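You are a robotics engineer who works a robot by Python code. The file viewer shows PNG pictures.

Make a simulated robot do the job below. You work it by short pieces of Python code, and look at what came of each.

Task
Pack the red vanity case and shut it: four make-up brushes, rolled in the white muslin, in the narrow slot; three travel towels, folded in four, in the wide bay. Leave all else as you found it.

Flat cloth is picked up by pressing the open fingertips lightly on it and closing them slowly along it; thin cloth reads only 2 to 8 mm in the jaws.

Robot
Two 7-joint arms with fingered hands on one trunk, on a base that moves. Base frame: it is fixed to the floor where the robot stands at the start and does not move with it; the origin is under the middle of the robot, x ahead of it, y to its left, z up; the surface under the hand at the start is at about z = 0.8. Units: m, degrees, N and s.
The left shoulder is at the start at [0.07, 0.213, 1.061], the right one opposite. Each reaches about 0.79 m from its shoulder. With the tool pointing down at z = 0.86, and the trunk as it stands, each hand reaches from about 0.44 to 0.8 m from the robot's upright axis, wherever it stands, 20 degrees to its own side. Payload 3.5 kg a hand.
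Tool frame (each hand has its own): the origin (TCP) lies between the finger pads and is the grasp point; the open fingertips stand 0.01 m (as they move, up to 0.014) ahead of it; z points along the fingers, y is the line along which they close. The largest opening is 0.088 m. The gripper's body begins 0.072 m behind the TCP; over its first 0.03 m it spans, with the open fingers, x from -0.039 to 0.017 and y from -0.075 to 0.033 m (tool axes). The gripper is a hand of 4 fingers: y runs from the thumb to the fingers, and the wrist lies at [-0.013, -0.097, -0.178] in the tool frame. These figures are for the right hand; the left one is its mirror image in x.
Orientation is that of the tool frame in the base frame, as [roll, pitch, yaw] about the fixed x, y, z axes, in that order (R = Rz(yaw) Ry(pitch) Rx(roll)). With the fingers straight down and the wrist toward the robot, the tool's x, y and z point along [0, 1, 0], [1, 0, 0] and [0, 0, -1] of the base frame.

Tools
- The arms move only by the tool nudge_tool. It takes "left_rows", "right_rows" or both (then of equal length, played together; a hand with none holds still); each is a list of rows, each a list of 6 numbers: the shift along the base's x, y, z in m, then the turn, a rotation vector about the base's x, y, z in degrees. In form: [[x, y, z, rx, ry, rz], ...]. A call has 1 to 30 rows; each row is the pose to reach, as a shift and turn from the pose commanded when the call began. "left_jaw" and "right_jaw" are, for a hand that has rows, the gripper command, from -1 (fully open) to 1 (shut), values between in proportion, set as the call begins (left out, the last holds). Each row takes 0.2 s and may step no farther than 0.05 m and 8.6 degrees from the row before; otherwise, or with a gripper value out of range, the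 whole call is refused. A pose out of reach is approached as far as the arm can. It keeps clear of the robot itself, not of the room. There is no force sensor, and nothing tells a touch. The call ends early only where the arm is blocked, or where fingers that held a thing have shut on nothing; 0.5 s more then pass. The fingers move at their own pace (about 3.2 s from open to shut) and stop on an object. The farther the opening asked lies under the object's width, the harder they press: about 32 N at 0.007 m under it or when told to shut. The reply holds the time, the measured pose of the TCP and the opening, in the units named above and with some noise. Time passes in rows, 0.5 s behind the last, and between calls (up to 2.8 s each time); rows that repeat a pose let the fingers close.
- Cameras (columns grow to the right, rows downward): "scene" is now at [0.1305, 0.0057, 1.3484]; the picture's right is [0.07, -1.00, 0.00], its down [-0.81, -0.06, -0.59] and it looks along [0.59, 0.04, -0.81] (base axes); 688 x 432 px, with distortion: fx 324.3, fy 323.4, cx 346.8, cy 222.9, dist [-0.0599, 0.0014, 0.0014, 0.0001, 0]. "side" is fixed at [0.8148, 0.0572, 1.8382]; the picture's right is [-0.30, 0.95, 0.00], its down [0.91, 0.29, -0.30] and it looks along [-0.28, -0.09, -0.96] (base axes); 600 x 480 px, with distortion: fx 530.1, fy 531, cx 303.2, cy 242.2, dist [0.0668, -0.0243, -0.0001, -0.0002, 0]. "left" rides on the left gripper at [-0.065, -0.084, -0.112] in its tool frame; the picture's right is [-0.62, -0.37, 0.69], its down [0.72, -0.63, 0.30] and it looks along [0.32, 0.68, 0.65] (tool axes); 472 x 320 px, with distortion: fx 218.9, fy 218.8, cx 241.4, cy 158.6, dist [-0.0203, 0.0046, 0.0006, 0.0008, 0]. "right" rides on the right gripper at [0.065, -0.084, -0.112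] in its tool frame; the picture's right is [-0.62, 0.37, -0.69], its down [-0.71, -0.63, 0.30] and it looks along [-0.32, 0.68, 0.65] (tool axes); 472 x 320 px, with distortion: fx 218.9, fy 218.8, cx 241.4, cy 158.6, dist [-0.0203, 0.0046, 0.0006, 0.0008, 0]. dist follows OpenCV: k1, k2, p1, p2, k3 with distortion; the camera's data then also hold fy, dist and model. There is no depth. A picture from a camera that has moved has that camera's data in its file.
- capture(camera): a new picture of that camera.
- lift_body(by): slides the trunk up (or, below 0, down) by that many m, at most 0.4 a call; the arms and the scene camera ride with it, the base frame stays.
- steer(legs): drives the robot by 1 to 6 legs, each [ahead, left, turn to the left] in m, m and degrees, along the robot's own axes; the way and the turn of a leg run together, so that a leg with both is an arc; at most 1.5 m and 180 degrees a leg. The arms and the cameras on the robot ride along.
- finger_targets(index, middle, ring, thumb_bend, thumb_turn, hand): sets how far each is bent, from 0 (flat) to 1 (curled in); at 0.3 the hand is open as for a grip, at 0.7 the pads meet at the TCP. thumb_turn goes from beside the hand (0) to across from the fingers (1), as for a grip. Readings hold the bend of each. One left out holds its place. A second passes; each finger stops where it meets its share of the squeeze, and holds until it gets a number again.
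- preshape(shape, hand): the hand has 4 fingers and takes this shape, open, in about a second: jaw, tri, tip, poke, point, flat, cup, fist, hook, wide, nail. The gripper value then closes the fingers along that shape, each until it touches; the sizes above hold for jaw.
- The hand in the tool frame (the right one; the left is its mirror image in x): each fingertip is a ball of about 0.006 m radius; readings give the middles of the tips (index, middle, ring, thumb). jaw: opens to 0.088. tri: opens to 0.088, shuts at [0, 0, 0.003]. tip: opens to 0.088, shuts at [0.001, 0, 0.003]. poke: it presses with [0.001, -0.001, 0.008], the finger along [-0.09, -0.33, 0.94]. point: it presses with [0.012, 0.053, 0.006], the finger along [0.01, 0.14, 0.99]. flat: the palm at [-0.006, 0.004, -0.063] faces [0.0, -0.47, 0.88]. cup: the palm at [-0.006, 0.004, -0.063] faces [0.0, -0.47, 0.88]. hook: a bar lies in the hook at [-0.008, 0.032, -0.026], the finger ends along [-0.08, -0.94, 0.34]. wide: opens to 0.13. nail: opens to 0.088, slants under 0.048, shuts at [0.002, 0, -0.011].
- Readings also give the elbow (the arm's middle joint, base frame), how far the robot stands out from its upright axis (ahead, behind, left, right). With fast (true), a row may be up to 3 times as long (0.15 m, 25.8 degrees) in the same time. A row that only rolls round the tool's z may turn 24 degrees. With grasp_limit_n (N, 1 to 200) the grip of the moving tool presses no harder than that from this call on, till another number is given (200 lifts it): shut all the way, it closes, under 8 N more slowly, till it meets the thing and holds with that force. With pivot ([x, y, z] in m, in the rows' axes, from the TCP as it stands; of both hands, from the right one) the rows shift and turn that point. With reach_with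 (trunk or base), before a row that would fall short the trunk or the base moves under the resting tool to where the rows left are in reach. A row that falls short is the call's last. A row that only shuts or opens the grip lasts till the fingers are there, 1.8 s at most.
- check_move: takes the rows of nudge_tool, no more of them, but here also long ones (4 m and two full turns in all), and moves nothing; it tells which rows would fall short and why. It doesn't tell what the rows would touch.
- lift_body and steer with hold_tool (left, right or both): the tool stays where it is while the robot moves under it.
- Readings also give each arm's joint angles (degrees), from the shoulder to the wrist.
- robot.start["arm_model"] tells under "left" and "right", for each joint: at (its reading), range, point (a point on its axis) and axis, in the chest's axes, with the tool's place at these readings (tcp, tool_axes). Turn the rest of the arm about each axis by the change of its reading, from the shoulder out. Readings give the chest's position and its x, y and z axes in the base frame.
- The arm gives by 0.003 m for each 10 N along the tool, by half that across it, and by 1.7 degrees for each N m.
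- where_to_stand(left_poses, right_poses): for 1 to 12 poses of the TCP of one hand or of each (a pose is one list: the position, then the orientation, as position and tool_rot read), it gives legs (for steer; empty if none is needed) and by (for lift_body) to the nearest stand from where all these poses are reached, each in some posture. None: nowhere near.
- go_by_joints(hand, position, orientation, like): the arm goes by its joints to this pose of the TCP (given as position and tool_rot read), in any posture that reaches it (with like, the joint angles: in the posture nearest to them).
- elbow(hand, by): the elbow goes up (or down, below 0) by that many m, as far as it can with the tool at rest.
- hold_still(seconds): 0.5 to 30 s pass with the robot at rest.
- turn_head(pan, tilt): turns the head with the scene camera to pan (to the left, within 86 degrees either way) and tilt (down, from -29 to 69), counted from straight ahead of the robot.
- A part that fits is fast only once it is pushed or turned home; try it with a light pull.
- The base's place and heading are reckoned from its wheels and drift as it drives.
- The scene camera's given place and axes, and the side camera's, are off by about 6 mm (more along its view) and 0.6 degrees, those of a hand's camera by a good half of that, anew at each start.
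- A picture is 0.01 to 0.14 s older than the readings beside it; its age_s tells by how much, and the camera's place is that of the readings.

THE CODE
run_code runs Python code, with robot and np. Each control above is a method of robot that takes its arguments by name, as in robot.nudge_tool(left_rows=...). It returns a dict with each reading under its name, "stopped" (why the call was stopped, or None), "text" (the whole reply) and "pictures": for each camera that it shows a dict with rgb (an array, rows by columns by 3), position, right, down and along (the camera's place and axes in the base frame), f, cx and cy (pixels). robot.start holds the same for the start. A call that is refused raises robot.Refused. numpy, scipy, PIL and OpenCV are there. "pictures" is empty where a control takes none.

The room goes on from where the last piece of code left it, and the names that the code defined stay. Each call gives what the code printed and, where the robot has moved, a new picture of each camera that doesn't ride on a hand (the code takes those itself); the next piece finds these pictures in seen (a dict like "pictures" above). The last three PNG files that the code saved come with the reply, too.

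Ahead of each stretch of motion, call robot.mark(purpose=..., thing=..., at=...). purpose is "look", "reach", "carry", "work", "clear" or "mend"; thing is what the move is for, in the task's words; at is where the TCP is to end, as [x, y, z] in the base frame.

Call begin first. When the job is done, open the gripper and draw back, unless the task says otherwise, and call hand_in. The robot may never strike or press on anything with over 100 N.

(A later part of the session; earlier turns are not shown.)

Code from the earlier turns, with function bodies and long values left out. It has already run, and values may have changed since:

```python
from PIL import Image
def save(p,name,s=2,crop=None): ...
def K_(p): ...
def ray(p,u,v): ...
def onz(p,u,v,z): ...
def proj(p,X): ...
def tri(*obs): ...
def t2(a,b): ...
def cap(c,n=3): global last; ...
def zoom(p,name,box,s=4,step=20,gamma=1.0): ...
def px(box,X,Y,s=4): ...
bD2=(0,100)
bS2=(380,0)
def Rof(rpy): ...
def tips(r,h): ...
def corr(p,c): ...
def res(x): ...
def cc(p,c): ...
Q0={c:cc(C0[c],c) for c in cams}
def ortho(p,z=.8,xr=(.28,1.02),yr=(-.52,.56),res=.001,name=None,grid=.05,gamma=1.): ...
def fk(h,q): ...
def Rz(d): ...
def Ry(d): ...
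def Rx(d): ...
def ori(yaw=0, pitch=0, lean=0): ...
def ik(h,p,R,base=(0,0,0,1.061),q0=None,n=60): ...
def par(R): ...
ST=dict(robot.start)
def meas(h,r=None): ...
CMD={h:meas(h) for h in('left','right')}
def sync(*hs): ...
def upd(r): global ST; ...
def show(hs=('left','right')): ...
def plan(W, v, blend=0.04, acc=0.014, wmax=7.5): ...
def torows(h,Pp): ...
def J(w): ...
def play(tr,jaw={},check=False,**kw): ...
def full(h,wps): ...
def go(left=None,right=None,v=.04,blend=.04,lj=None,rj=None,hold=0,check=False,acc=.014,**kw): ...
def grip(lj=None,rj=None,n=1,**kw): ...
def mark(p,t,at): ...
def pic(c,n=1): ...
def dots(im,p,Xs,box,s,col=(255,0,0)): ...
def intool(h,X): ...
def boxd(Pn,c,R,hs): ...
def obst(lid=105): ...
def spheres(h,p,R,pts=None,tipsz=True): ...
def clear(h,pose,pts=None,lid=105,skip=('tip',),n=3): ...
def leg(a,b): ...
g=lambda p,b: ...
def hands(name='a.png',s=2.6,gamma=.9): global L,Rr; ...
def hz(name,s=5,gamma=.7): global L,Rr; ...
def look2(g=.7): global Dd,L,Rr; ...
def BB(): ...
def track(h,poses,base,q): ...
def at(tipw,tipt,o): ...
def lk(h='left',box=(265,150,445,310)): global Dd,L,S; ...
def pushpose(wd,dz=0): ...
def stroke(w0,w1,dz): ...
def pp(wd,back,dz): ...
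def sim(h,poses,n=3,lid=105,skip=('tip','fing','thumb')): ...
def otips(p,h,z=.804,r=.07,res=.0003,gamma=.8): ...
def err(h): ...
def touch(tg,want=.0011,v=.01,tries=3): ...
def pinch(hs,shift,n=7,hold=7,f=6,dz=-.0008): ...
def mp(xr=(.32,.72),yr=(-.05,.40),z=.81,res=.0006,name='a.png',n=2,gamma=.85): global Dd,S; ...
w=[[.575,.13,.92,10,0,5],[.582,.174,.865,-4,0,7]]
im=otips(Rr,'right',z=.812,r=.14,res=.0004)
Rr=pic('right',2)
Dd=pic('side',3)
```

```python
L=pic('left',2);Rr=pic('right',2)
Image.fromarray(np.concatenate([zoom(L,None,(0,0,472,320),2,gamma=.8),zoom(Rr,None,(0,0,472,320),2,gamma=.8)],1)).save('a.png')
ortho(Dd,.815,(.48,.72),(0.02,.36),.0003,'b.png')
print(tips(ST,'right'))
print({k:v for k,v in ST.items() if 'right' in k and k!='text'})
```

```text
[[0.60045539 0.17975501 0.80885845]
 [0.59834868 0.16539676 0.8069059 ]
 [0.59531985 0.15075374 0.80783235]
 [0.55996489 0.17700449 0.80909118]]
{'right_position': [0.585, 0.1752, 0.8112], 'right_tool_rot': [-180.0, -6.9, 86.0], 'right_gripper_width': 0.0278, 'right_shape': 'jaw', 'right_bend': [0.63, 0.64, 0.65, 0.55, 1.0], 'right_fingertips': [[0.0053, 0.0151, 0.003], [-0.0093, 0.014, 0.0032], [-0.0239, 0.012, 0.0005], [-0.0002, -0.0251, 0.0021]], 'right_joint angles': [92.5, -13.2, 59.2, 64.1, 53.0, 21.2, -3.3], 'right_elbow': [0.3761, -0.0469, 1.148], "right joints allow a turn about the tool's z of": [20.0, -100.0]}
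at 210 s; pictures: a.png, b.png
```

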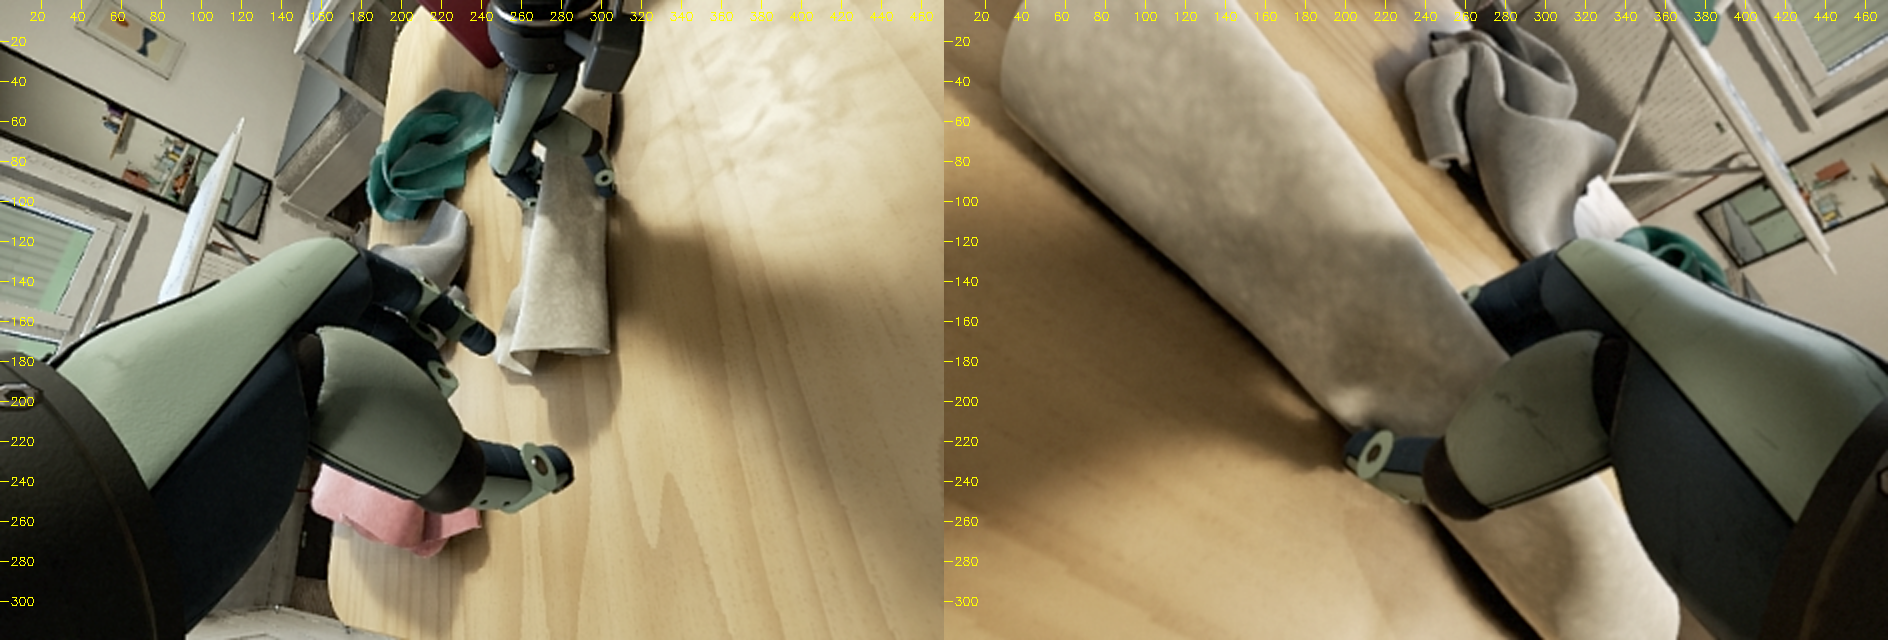

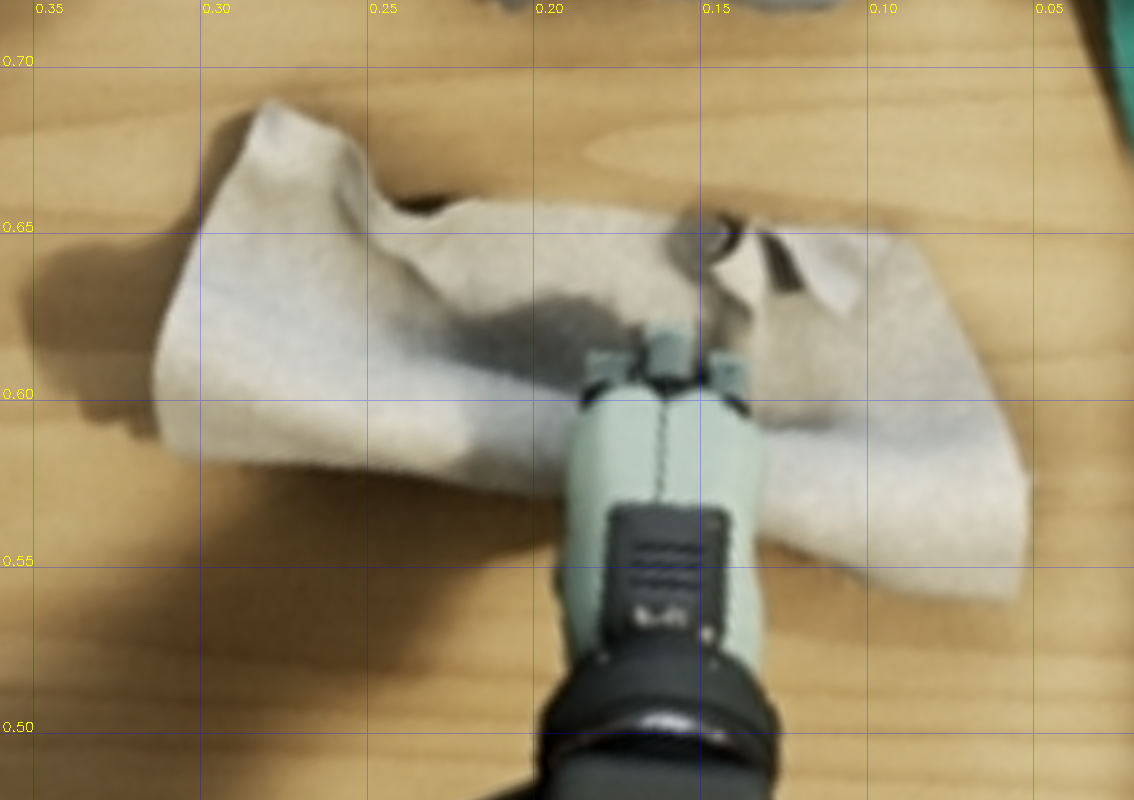

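```python
mark('carry','make-up brushes rolled in the white muslin',[.638,-.25,.83])
c=CMD['right'].copy()
grip(rj=J(.016),n=1,grasp_limit_n=8)
show(['right'])
go(right=[[c[0]+.002,c[1],.85]],v=.012)
show(['right'])
L=pic('left',2);Rr=pic('right',2);Dd=pic('side',2)
Image.fromarray(np.concatenate([zoom(L,None,(150,0,400,220),2.91,gamma=.8)[:640],zoom(Rr,None,(0,0,472,320),2,gamma=.8)],1)).save('a.png')
ortho(Dd,.85,(.48,.72),(0.02,.36),.0003,'b.png')
```

```text
right at [0.585  0.1751 0.8108] [-4.   0.   6.8] err [-1.   0.1  1.3] w 0.0159 q [92.5, -13.2, 59.2, 64.1, 53.0, 21.2, -3.3]
t 210.5 base [0.0255, 0.0687, 0.7] chest [0.0273, 0.0739, 1.1502] stopped None
right at [0.5879 0.1748 0.8503] [-4.  -0.1  6.8] err [-0.1 -0.2  0.3] w 0.0164 q [96.8, -11.5, 63.6, 67.0, 57.4, 20.1, -3.1]
t 211.9 base [0.0255, 0.0687, 0.7] chest [0.0278, 0.074, 1.1509] stopped None
at 213 s; pictures: scene, side, a.png, b.png
```

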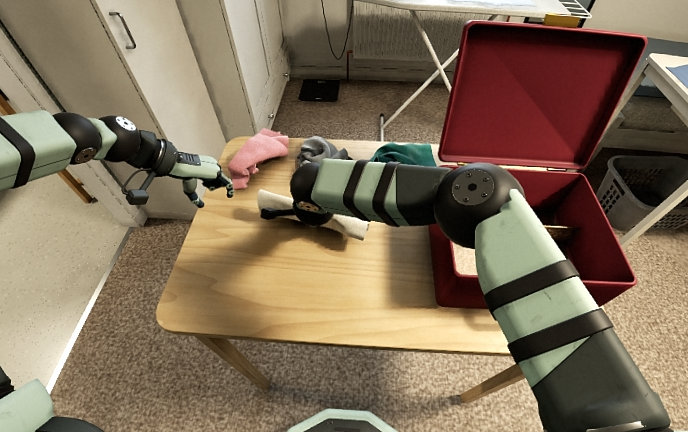

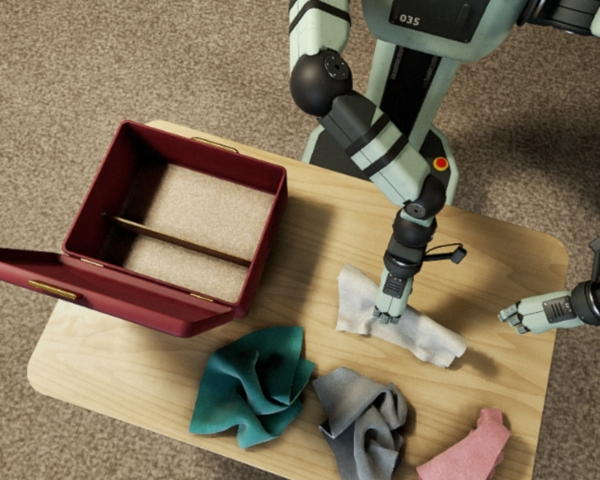

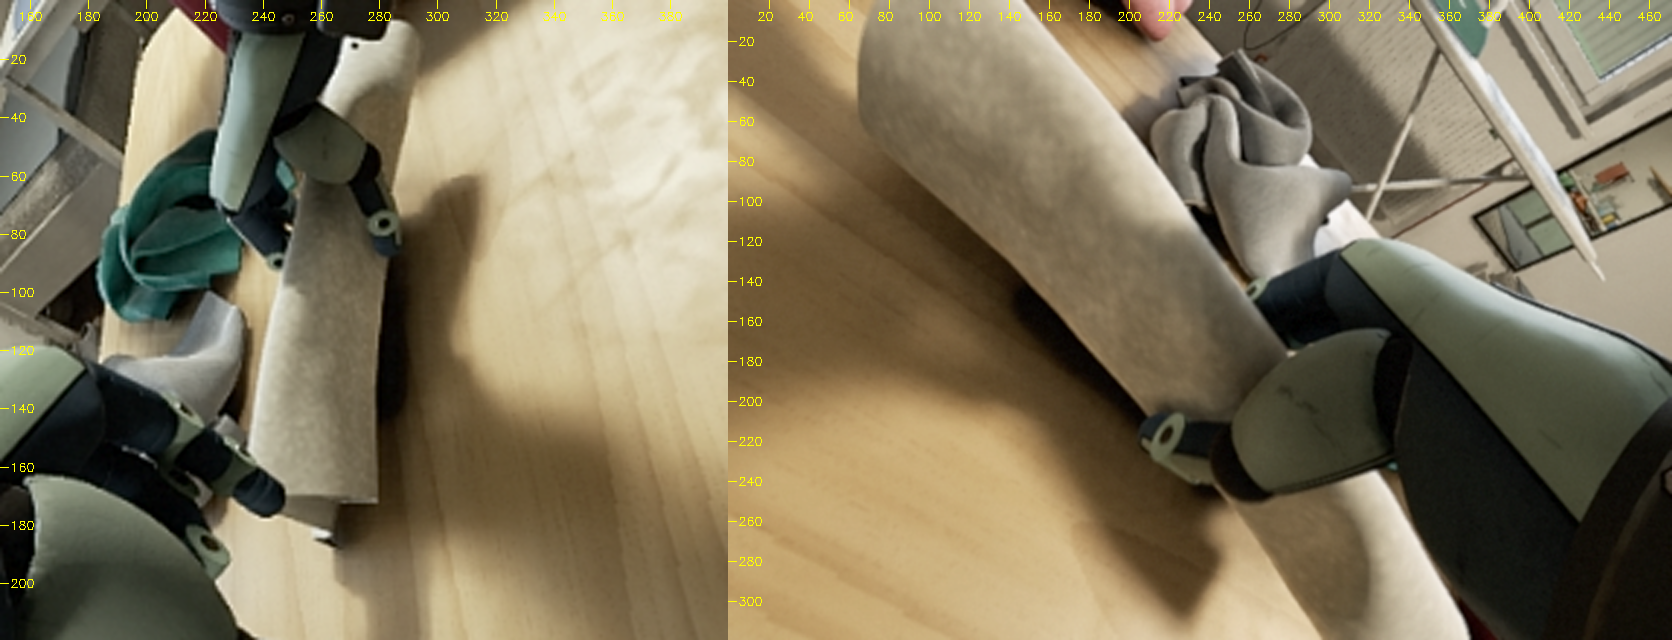

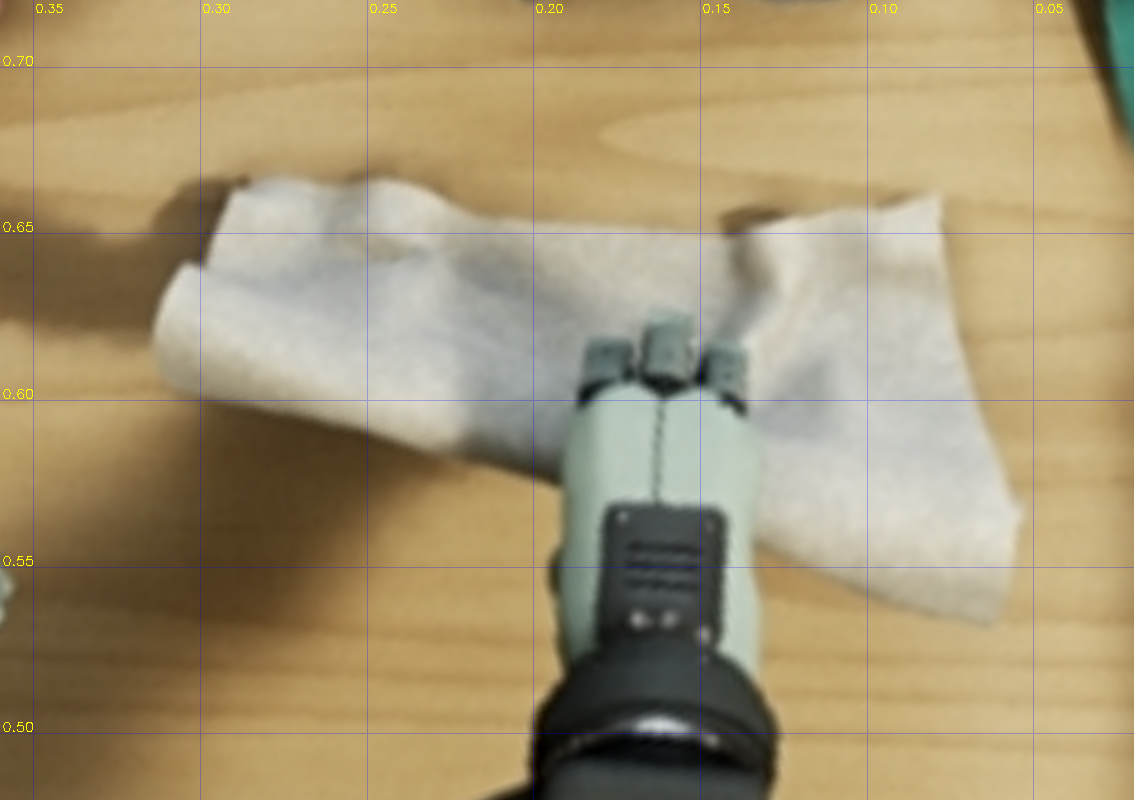

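```python
L=pic('left',4);S=pic('scene',4);Rr=pic('right',3)
a=zoom(L,None,(215,0,335,200),4.5,gamma=.7);b=zoom(S,None,(240,160,400,260),6,gamma=.7)
im=np.zeros((900,540+960,3),np.uint8);im[:a.shape[0],:540]=a;im[:600,540:]=b
Image.fromarray(im).save('a.png')
zoom(Rr,'b.png',(120,80,340,300),4,gamma=.5)
print(ST['right_fingertips'],ST['right_bend']); print(tips(ST,'right'))
print(proj(L,tips(ST,'right')))
```

```text
[[0.0051, 0.0164, 0.0026], [-0.0088, 0.013, 0.0027], [-0.0229, 0.0106, 0.0], [0.0013, -0.0141, 0.003]] [0.61, 0.64, 0.66, 0.63, 1.0]
[[0.60463905 0.17901119 0.84835058]
 [0.60028559 0.16549226 0.84659957]
 [0.59688782 0.15137488 0.84760692]
 [0.57395462 0.17742816 0.8474506 ]]
[[270.67110553  94.00401549]
 [273.06457112  86.20899994]
 [273.77087272  77.68913322]
 [288.51511295  82.80506694]]
at 213 s; pictures: a.png, b.png
```

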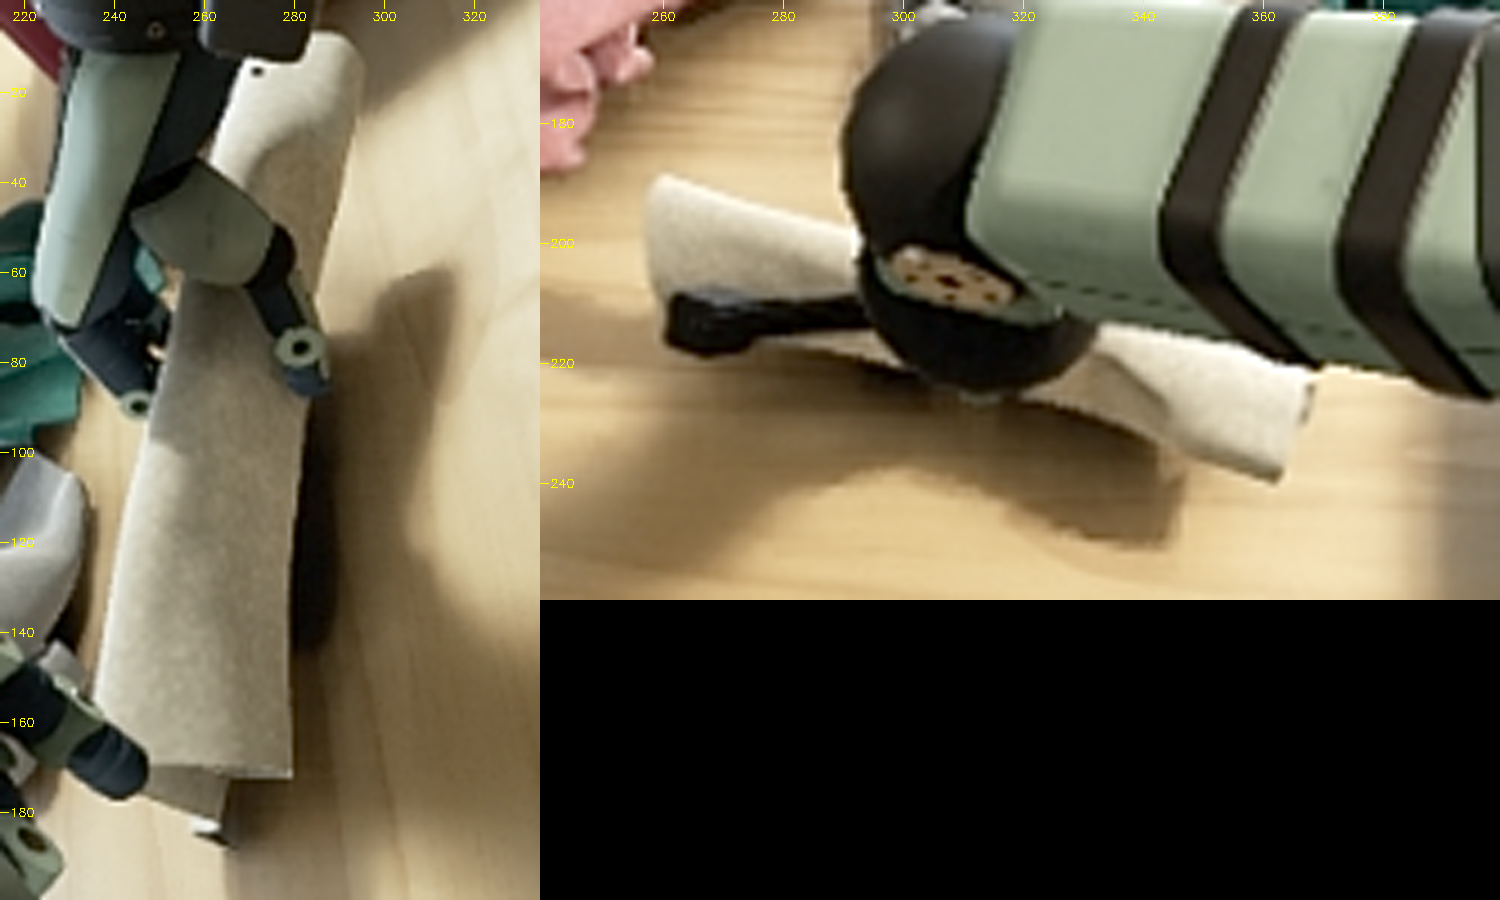

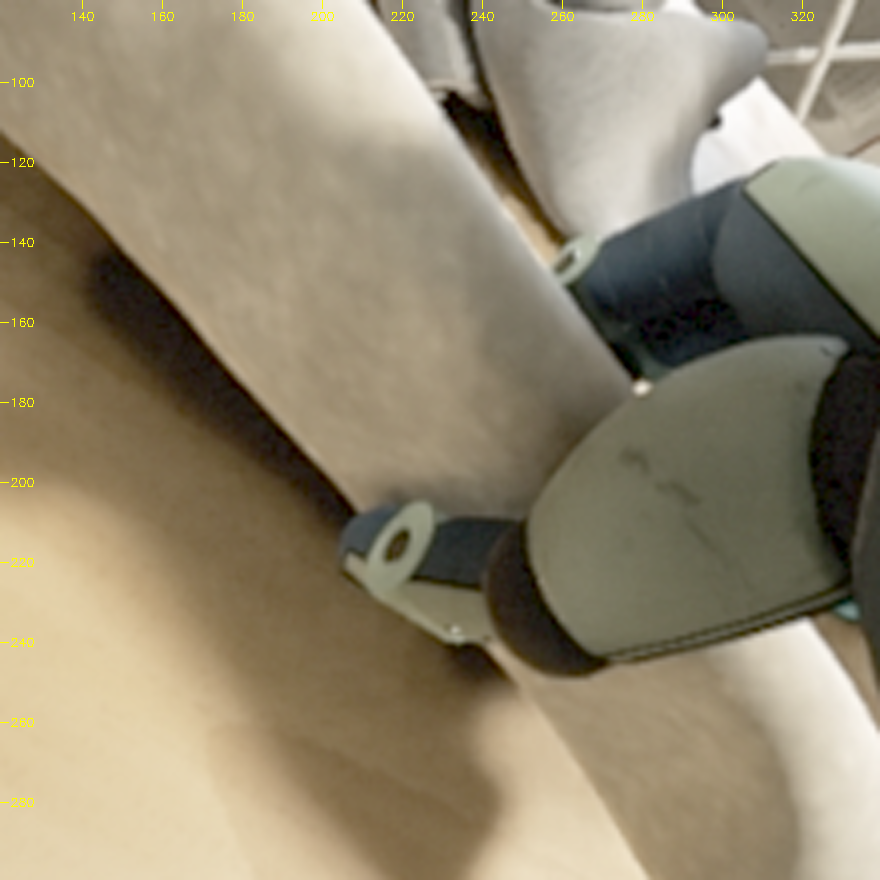

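```python
Dd=pic('side',3)
zoom(Dd,'a.png',(320,250,490,380),6,step=10)
print(proj(Dd,np.array([[.62,.313,.85],[.55,.058,.85],[.535,.062,.85]])))
for a,b in [((465,345),(259,198)),((346,265),(362,240))]:
    print(tri((Dd,*a),(S,*b)))
sim('right',[[.58,.16,1.03,0,0,5],[.545,-.262,1.03,10,0,3],[.54,-.262,.895,10,0,3],[.636,-.262,.895,10,-3,3],[.636,-.262,.822,10,-3,3]])
go(right=[[.58,.16,1.03,0,0,5],[.545,-.262,1.03,10,0,3],[.54,-.262,.895,10,0,3],[.636,-.262,.895,10,-3,3],[.636,-.262,.822,10,-3,3]],check=True);
```

```text
[[465.22882162 347.41383937]
 [341.43490011 270.32250881]
 [345.63005139 263.69673376]]
(array([0.6215, 0.3035, 0.8779]), [0.0009, 0.0009])
(array([0.5385, 0.0645, 0.8547]), [0.0012, 0.0012])
right [0.58, 0.16, 1.03, 0.0, 0.0, 5.0] e 0.0 [117, -6, 76, 72, 71, 5, -8] elb [ 0.36 -0.08  1.28] (0.122, 'table', 'palm')
right [0.545, -0.262, 1.03, 10.0, 0.0, 3.0] e 0.0 [125, 69, 70, 103, 65, -2, -62] elb [ 0.21 -0.41  1.22] (0.129, 'lwall', 'palm')
right [0.54, -0.262, 0.895, 10.0, 0.0, 3.0] e 0.0 [108, 72, 62, 106, 43, 10, -68] elb [ 0.21 -0.42  1.17] (0.049, 'front', 'cam')
right [0.636, -0.262, 0.895, 10.0, -3.0, 3.0] e 0.0 [102, 57, 63, 83, 35, 1, -70] elb [ 0.28 -0.37  1.18] (0.018, 'back', 'palm')
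right [0.636, -0.262, 0.822, 10.0, -3.0, 3.0] e 0.0 [92, 54, 61, 78, 24, 2, -72] elb [ 0.3  -0.36  1.14] (0.004, 'div', 'thumb2')
24 rows; every row is in reach
right fingertips at the last pose, as now bent (base frame): [[0.649, -0.254, 0.82], [0.65, -0.268, 0.82], [0.649, -0.283, 0.821], [0.621, -0.263, 0.819]]
at 213 s; pictures: scene, side, a.png
```

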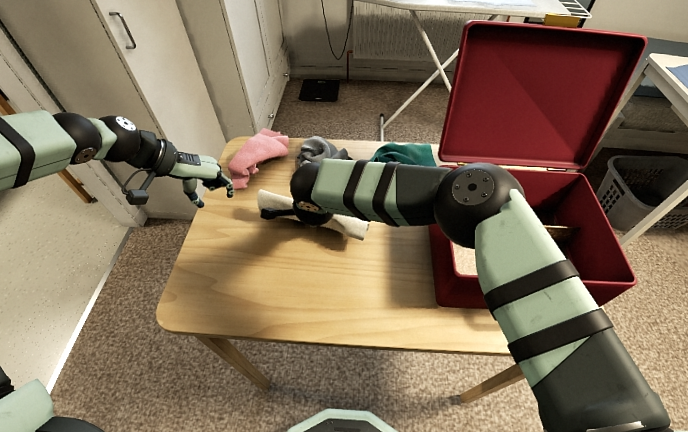

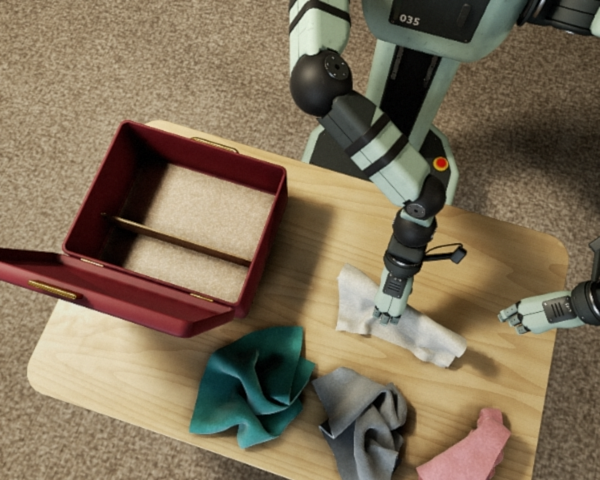

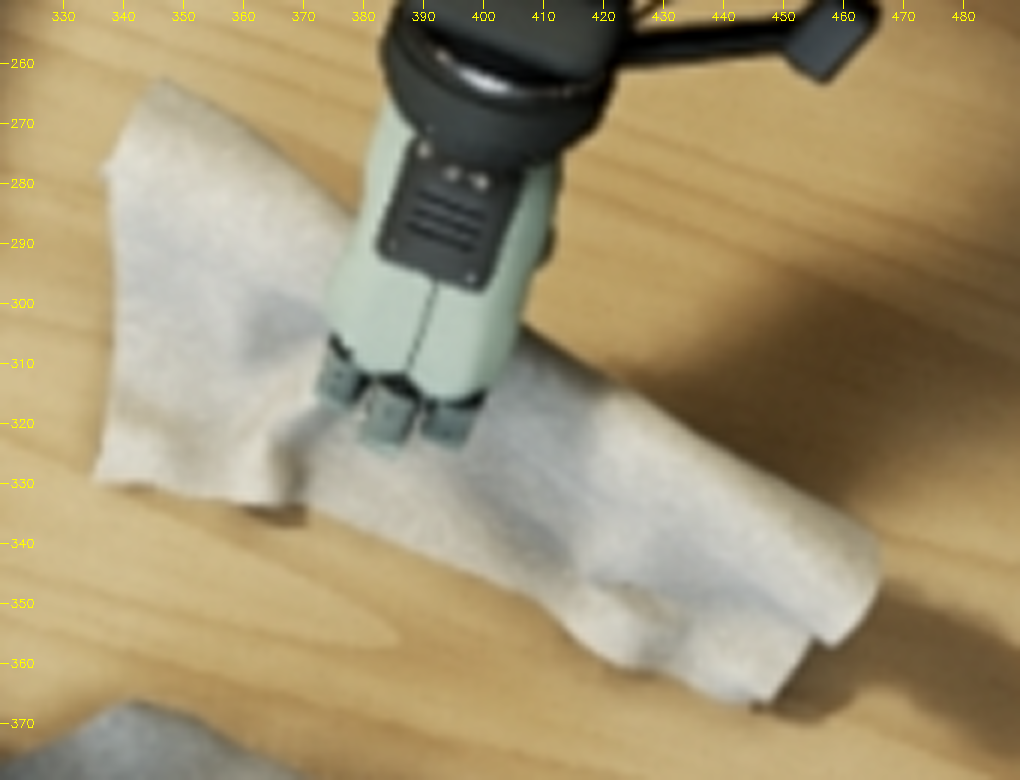

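```python
mark('carry','make-up brushes rolled in the white muslin',[.636,-.262,.822])
go(right=[[.58,.16,1.03,0,0,7],[.545,-.262,1.035,10,0,7]],v=.035,blend=.07,acc=.01)
show(['right'])
Dd=pic('side',3);S=pic('scene',3);Rr=pic('right',2)
Image.fromarray(np.concatenate([zoom(Dd,None,(60,110,300,330),3.5,gamma=.8),zoom(S,None,(400,100,640,320),3.5,gamma=.8)],1)).save('a.png')
zoom(Rr,'b.png',(0,0,472,320),2,gamma=.7);
```

```text
right at [ 0.5449 -0.2617  1.0359] [9.7 0.1 7. ] err [-0.1  0.3  0.9] w 0.014 q [127.2, 69.5, 68.1, 101.1, 63.6, -5.9, -62.2]
t 218.3 base [0.0255, 0.0687, 0.7] chest [0.0271, 0.0715, 1.1508] stopped None
at 219 s; pictures: scene, side, a.png, b.png
```

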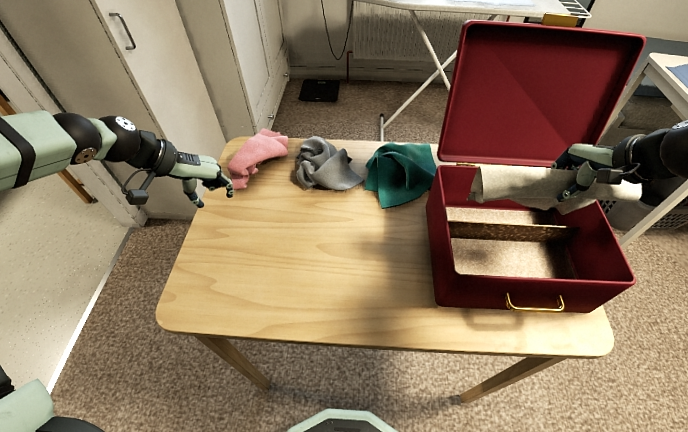

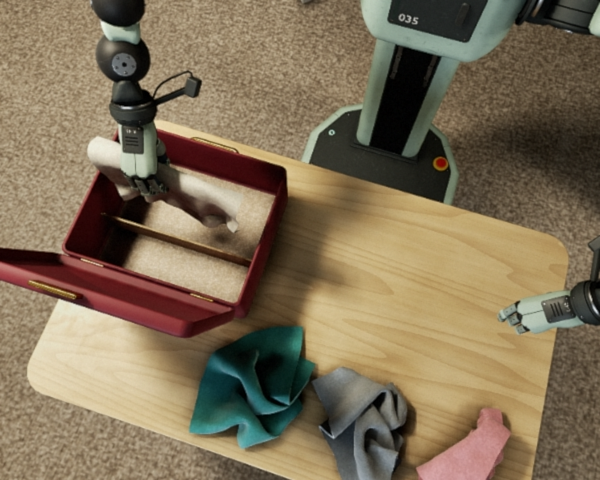

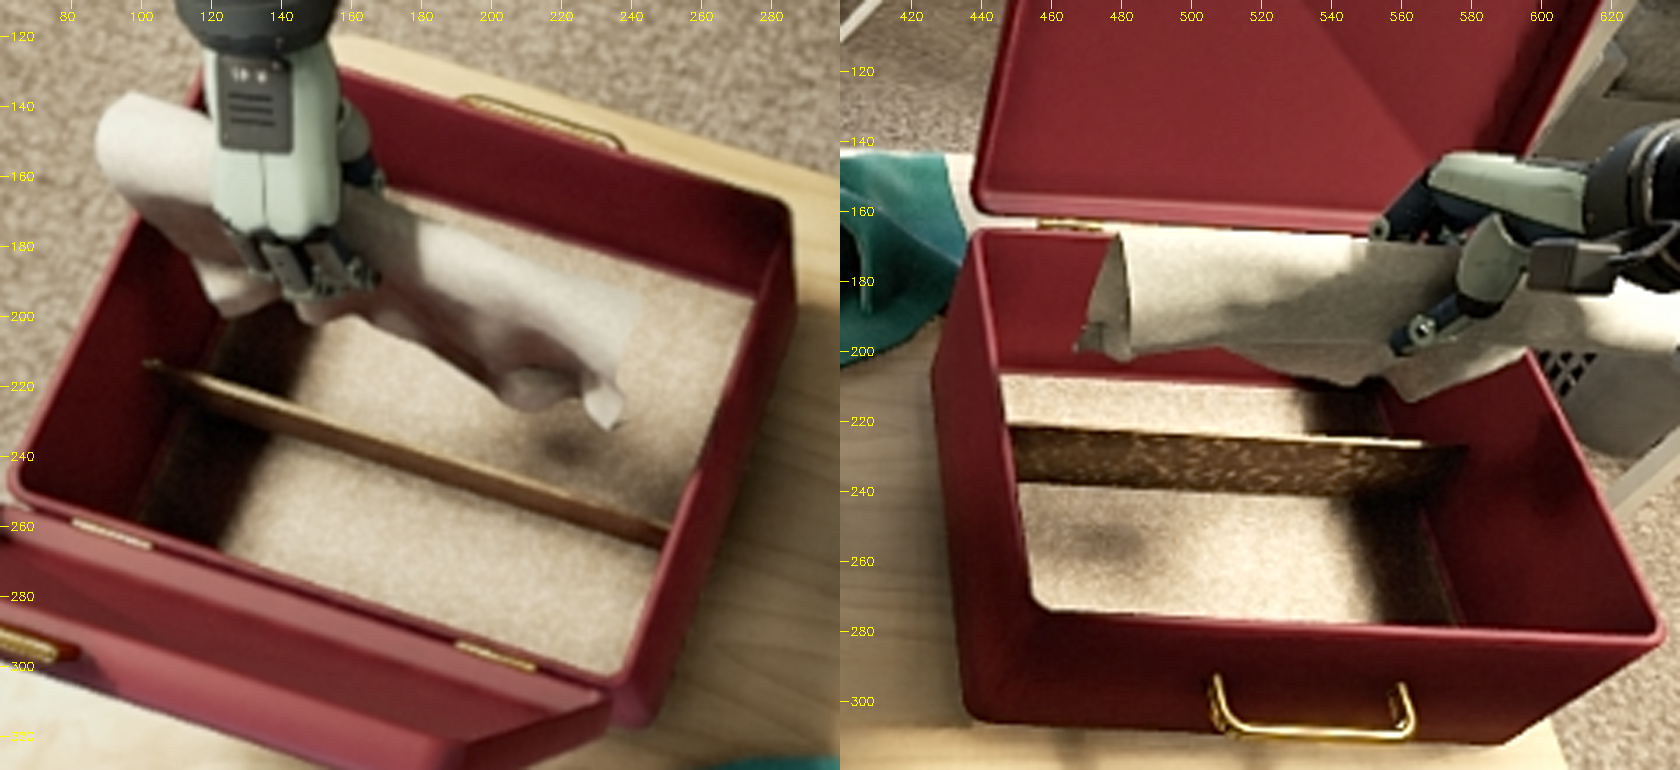

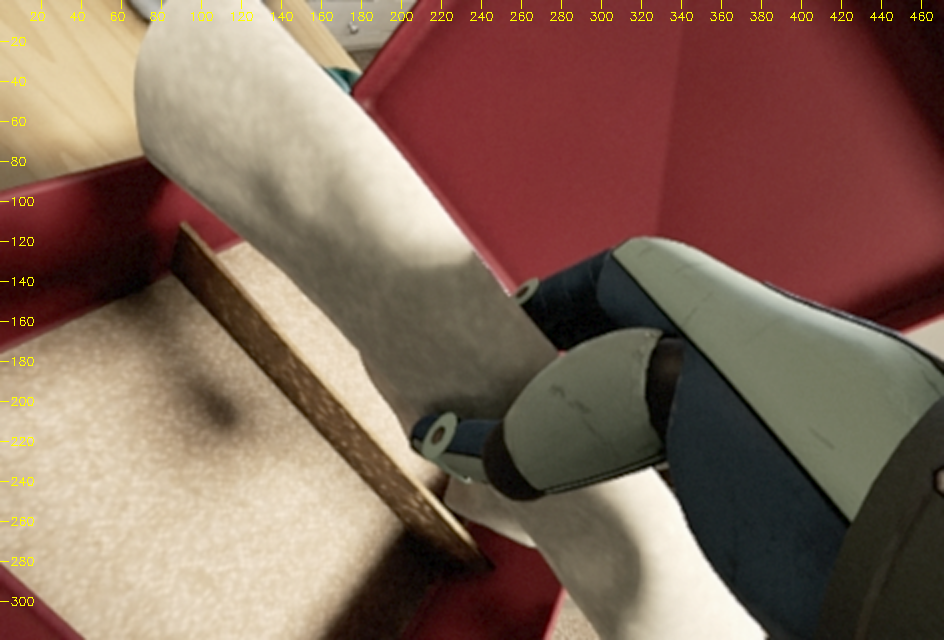

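```python
Image.fromarray(np.concatenate([zoom(Dd,None,(70,120,260,250),5,step=10,gamma=.8),zoom(S,None,(460,130,650,260),5,step=10,gamma=.8)],1)).save('a.png')
Image.fromarray(np.concatenate([ortho(Dd,1.045,(.46,.66),(-.42,-.08),.0004),ortho(S,1.045,(.46,.66),(-.42,-.08),.0004)],1)).save('b.png')
print(tri((Dd,233,232),(S,467,200)))
```

```text
(array([ 0.5721, -0.1363,  0.9629]), [0.0036, 0.0036])
at 219 s; pictures: a.png, b.png
```

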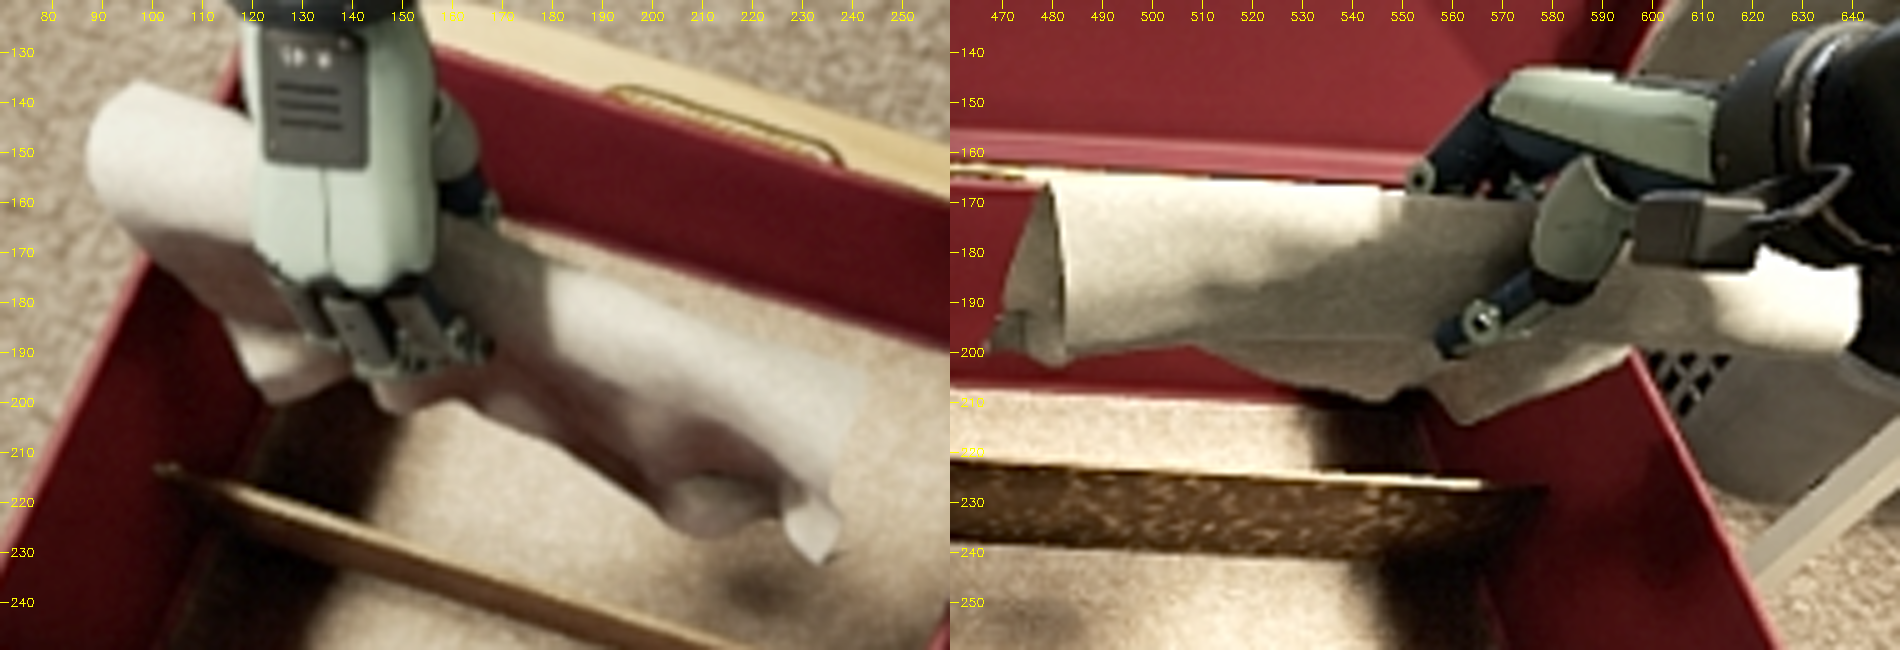

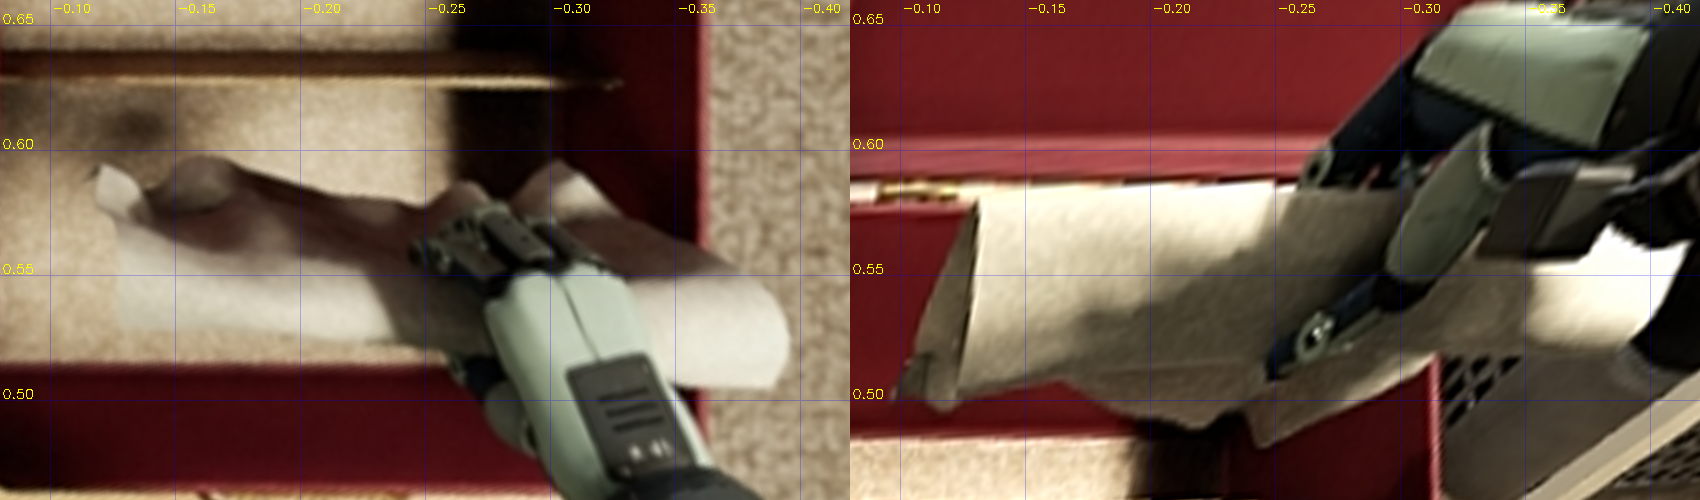

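```python
q=ST['right_joint angles']
for x,pit in [(.636,0),(.64,0),(.64,-3),(.644,-3),(.644,-6),(.636,3)]:
    p=np.array([x,-.256,.823,12,pit,7]);q,e,pts=ik('right',p[:3],ori(*p[3:]),BB(),q)
    print(x,pit,clear('right',p,pts,105,('tip',),6))
```

```text
0.636 0 [(-0.003, 'back', 'fing'), (0.008, 'div', 'thumb2'), (0.029, 'table', 'fing'), (0.041, 'lid', 'palm'), (0.068, 'rwall', 'wrist'), (0.086, 'front', 'fore')]
0.64 0 [(-0.007, 'back', 'fing'), (0.011, 'div', 'thumb2'), (0.029, 'table', 'fing'), (0.038, 'lid', 'palm'), (0.068, 'rwall', 'wrist'), (0.087, 'front', 'fore')]
0.64 -3 [(-0.005, 'back', 'fing'), (0.007, 'div', 'thumb2'), (0.03, 'table', 'fing'), (0.04, 'lid', 'palm'), (0.064, 'rwall', 'wrist'), (0.076, 'front', 'fore')]
0.644 -3 [(-0.009, 'back', 'fing'), (0.01, 'div', 'thumb2'), (0.03, 'table', 'fing'), (0.038, 'lid', 'palm'), (0.064, 'rwall', 'wrist'), (0.078, 'front', 'fore')]
0.644 -6 [(-0.007, 'back', 'fing'), (0.006, 'div', 'thumb2'), (0.031, 'table', 'fing'), (0.04, 'lid', 'palm'), (0.06, 'rwall', 'wrist'), (0.066, 'front', 'fore')]
0.636 3 [(-0.005, 'back', 'fing'), (0.012, 'div', 'thumb2'), (0.028, 'table', 'fing'), (0.039, 'lid', 'palm'), (0.072, 'rwall', 'flange'), (0.095, 'front', 'fore')]
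at 219 s; pictures: none, as the robot has not moved
```

```python
mark('carry','make-up brushes rolled in the white muslin',[.634,-.256,.823])
go(right=[[.527,-.256,.95,12,0,7],[.535,-.256,.895,12,0,7],[.636,-.256,.895,12,-1,7],[.634,-.256,.85,12,-1,7]],v=.022,blend=.025,acc=.008)
show(['right'])
Dd=pic('side',3);S=pic('scene',3);Rr=pic('right',2)
Image.fromarray(np.concatenate([zoom(Dd,None,(60,110,300,330),3.5,gamma=.8),zoom(S,None,(400,100,640,320),3.5,gamma=.8)],1)).save('a.png')
zoom(Rr,'b.png',(0,0,472,320),2,gamma=.7);
```

```text
right at [ 0.6329 -0.2551  0.8503] [11.8 -0.8  7.1] err [-1.1  0.9  0.3] w 0.014 q [94.8, 54.7, 63.6, 76.6, 30.0, -4.7, -72.0]
t 221.9 base [0.0255, 0.0687, 0.7] chest [0.0278, 0.0717, 1.1543] stopped None
at 222 s; pictures: scene, side, a.png, b.png
```

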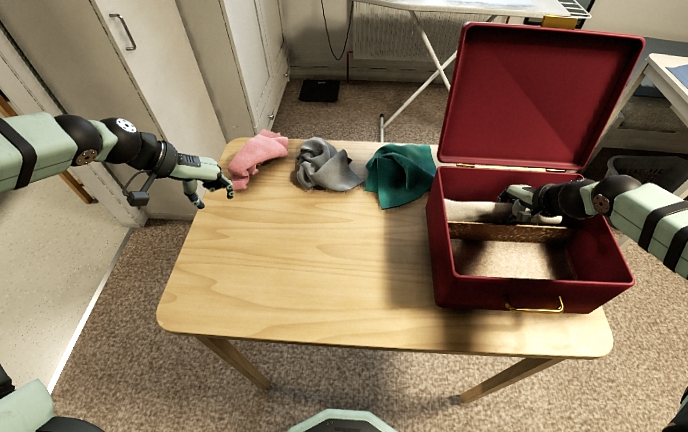

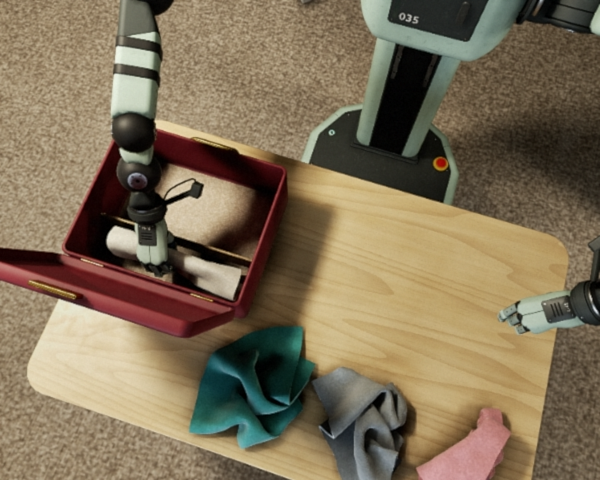

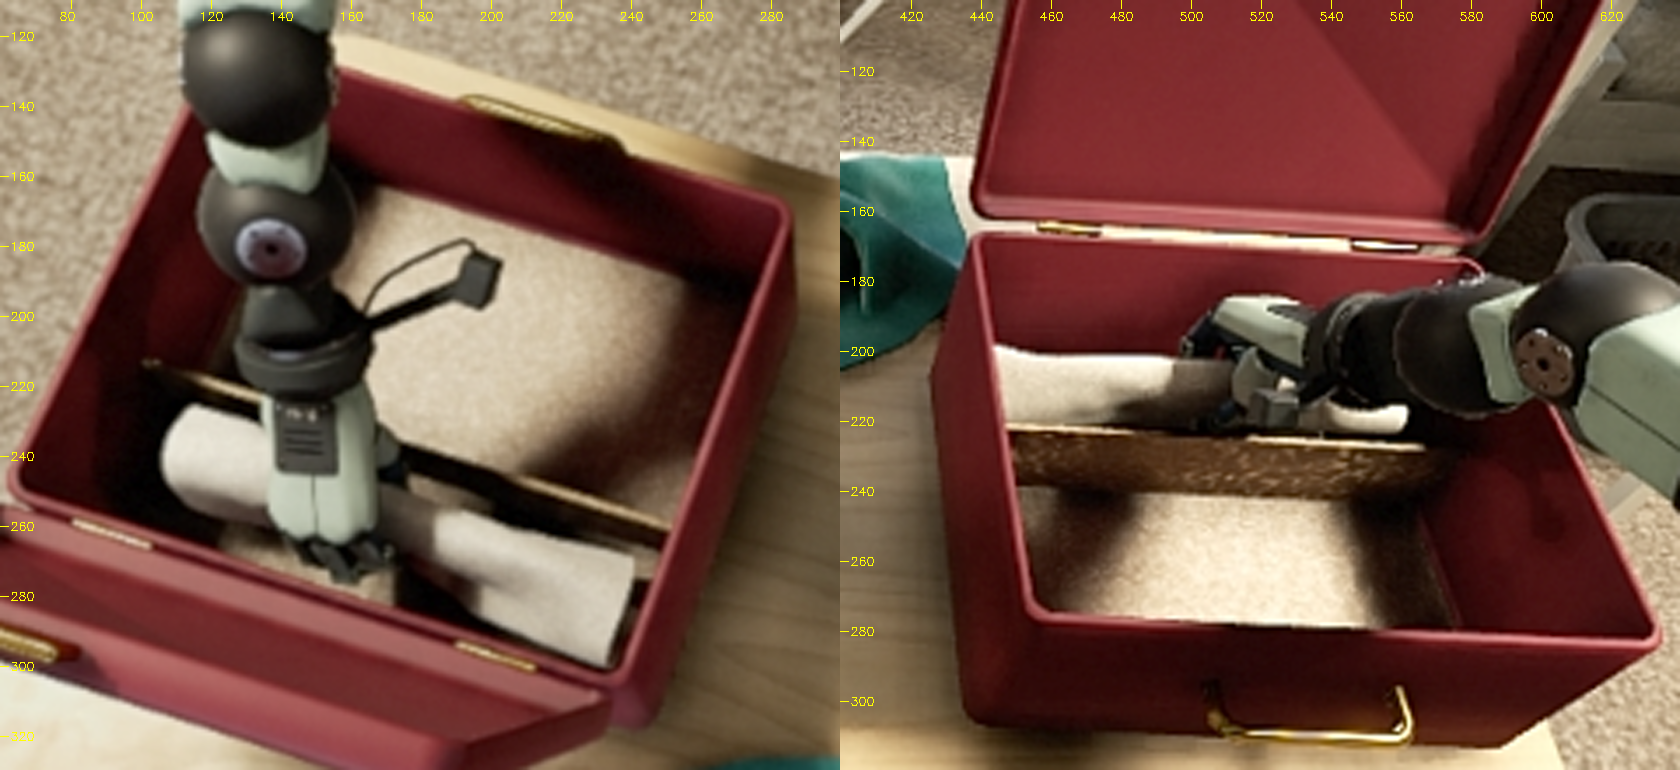

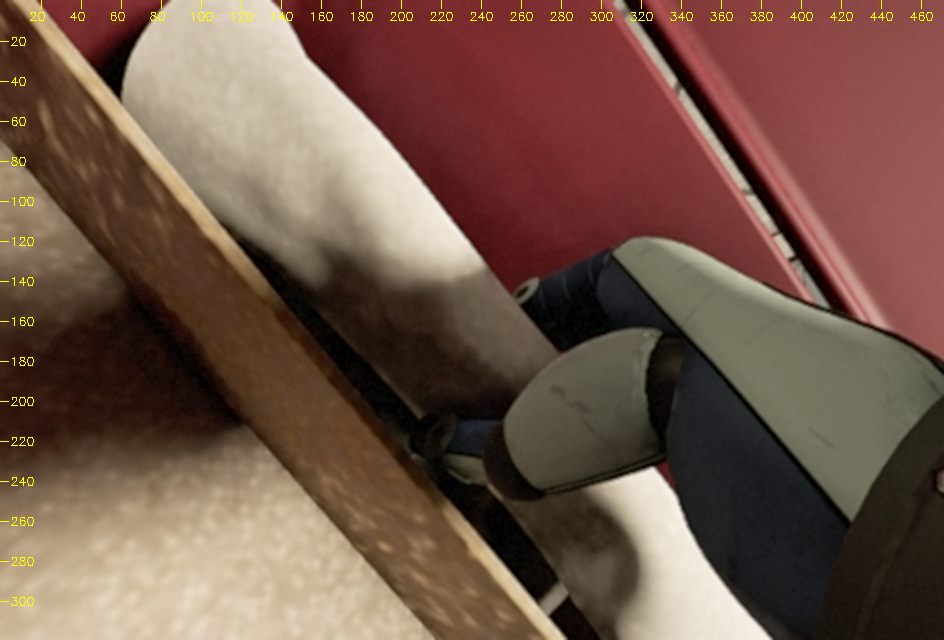

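```python
go(right=[[.635,-.256,.821,12,-1,7]],v=.012)
show(['right'])
mark('clear','make-up brushes rolled in the white muslin',[.60,-.25,1.0])
grip(rj=J(.046),n=2)
show(['right'])
Dd=pic('side',3);Rr=pic('right',2)
Image.fromarray(np.concatenate([zoom(Dd,None,(80,180,280,330),4.27,gamma=.8)[:640],zoom(Rr,None,(0,0,472,320),2,gamma=.7)],1)).save('a.png')
```

```text
right at [ 0.6346 -0.2558  0.8215] [11.8 -0.8  7.2] err [-0.4  0.2  0.5] w 0.014 q [90.8, 52.9, 62.6, 73.4, 25.6, -5.1, -72.3]
t 223.3 base [0.0255, 0.0687, 0.7] chest [0.0277, 0.0716, 1.1543] stopped None
right at [ 0.6345 -0.2562  0.8211] [11.8 -0.9  7.2] err [-0.5 -0.2  0.1] w 0.039 q [90.8, 53.0, 62.6, 73.5, 25.4, -5.0, -72.3]
t 225.2 base [0.0255, 0.0687, 0.7] chest [0.0279, 0.0716, 1.1543] stopped None
at 226 s; pictures: scene, side, a.png
```

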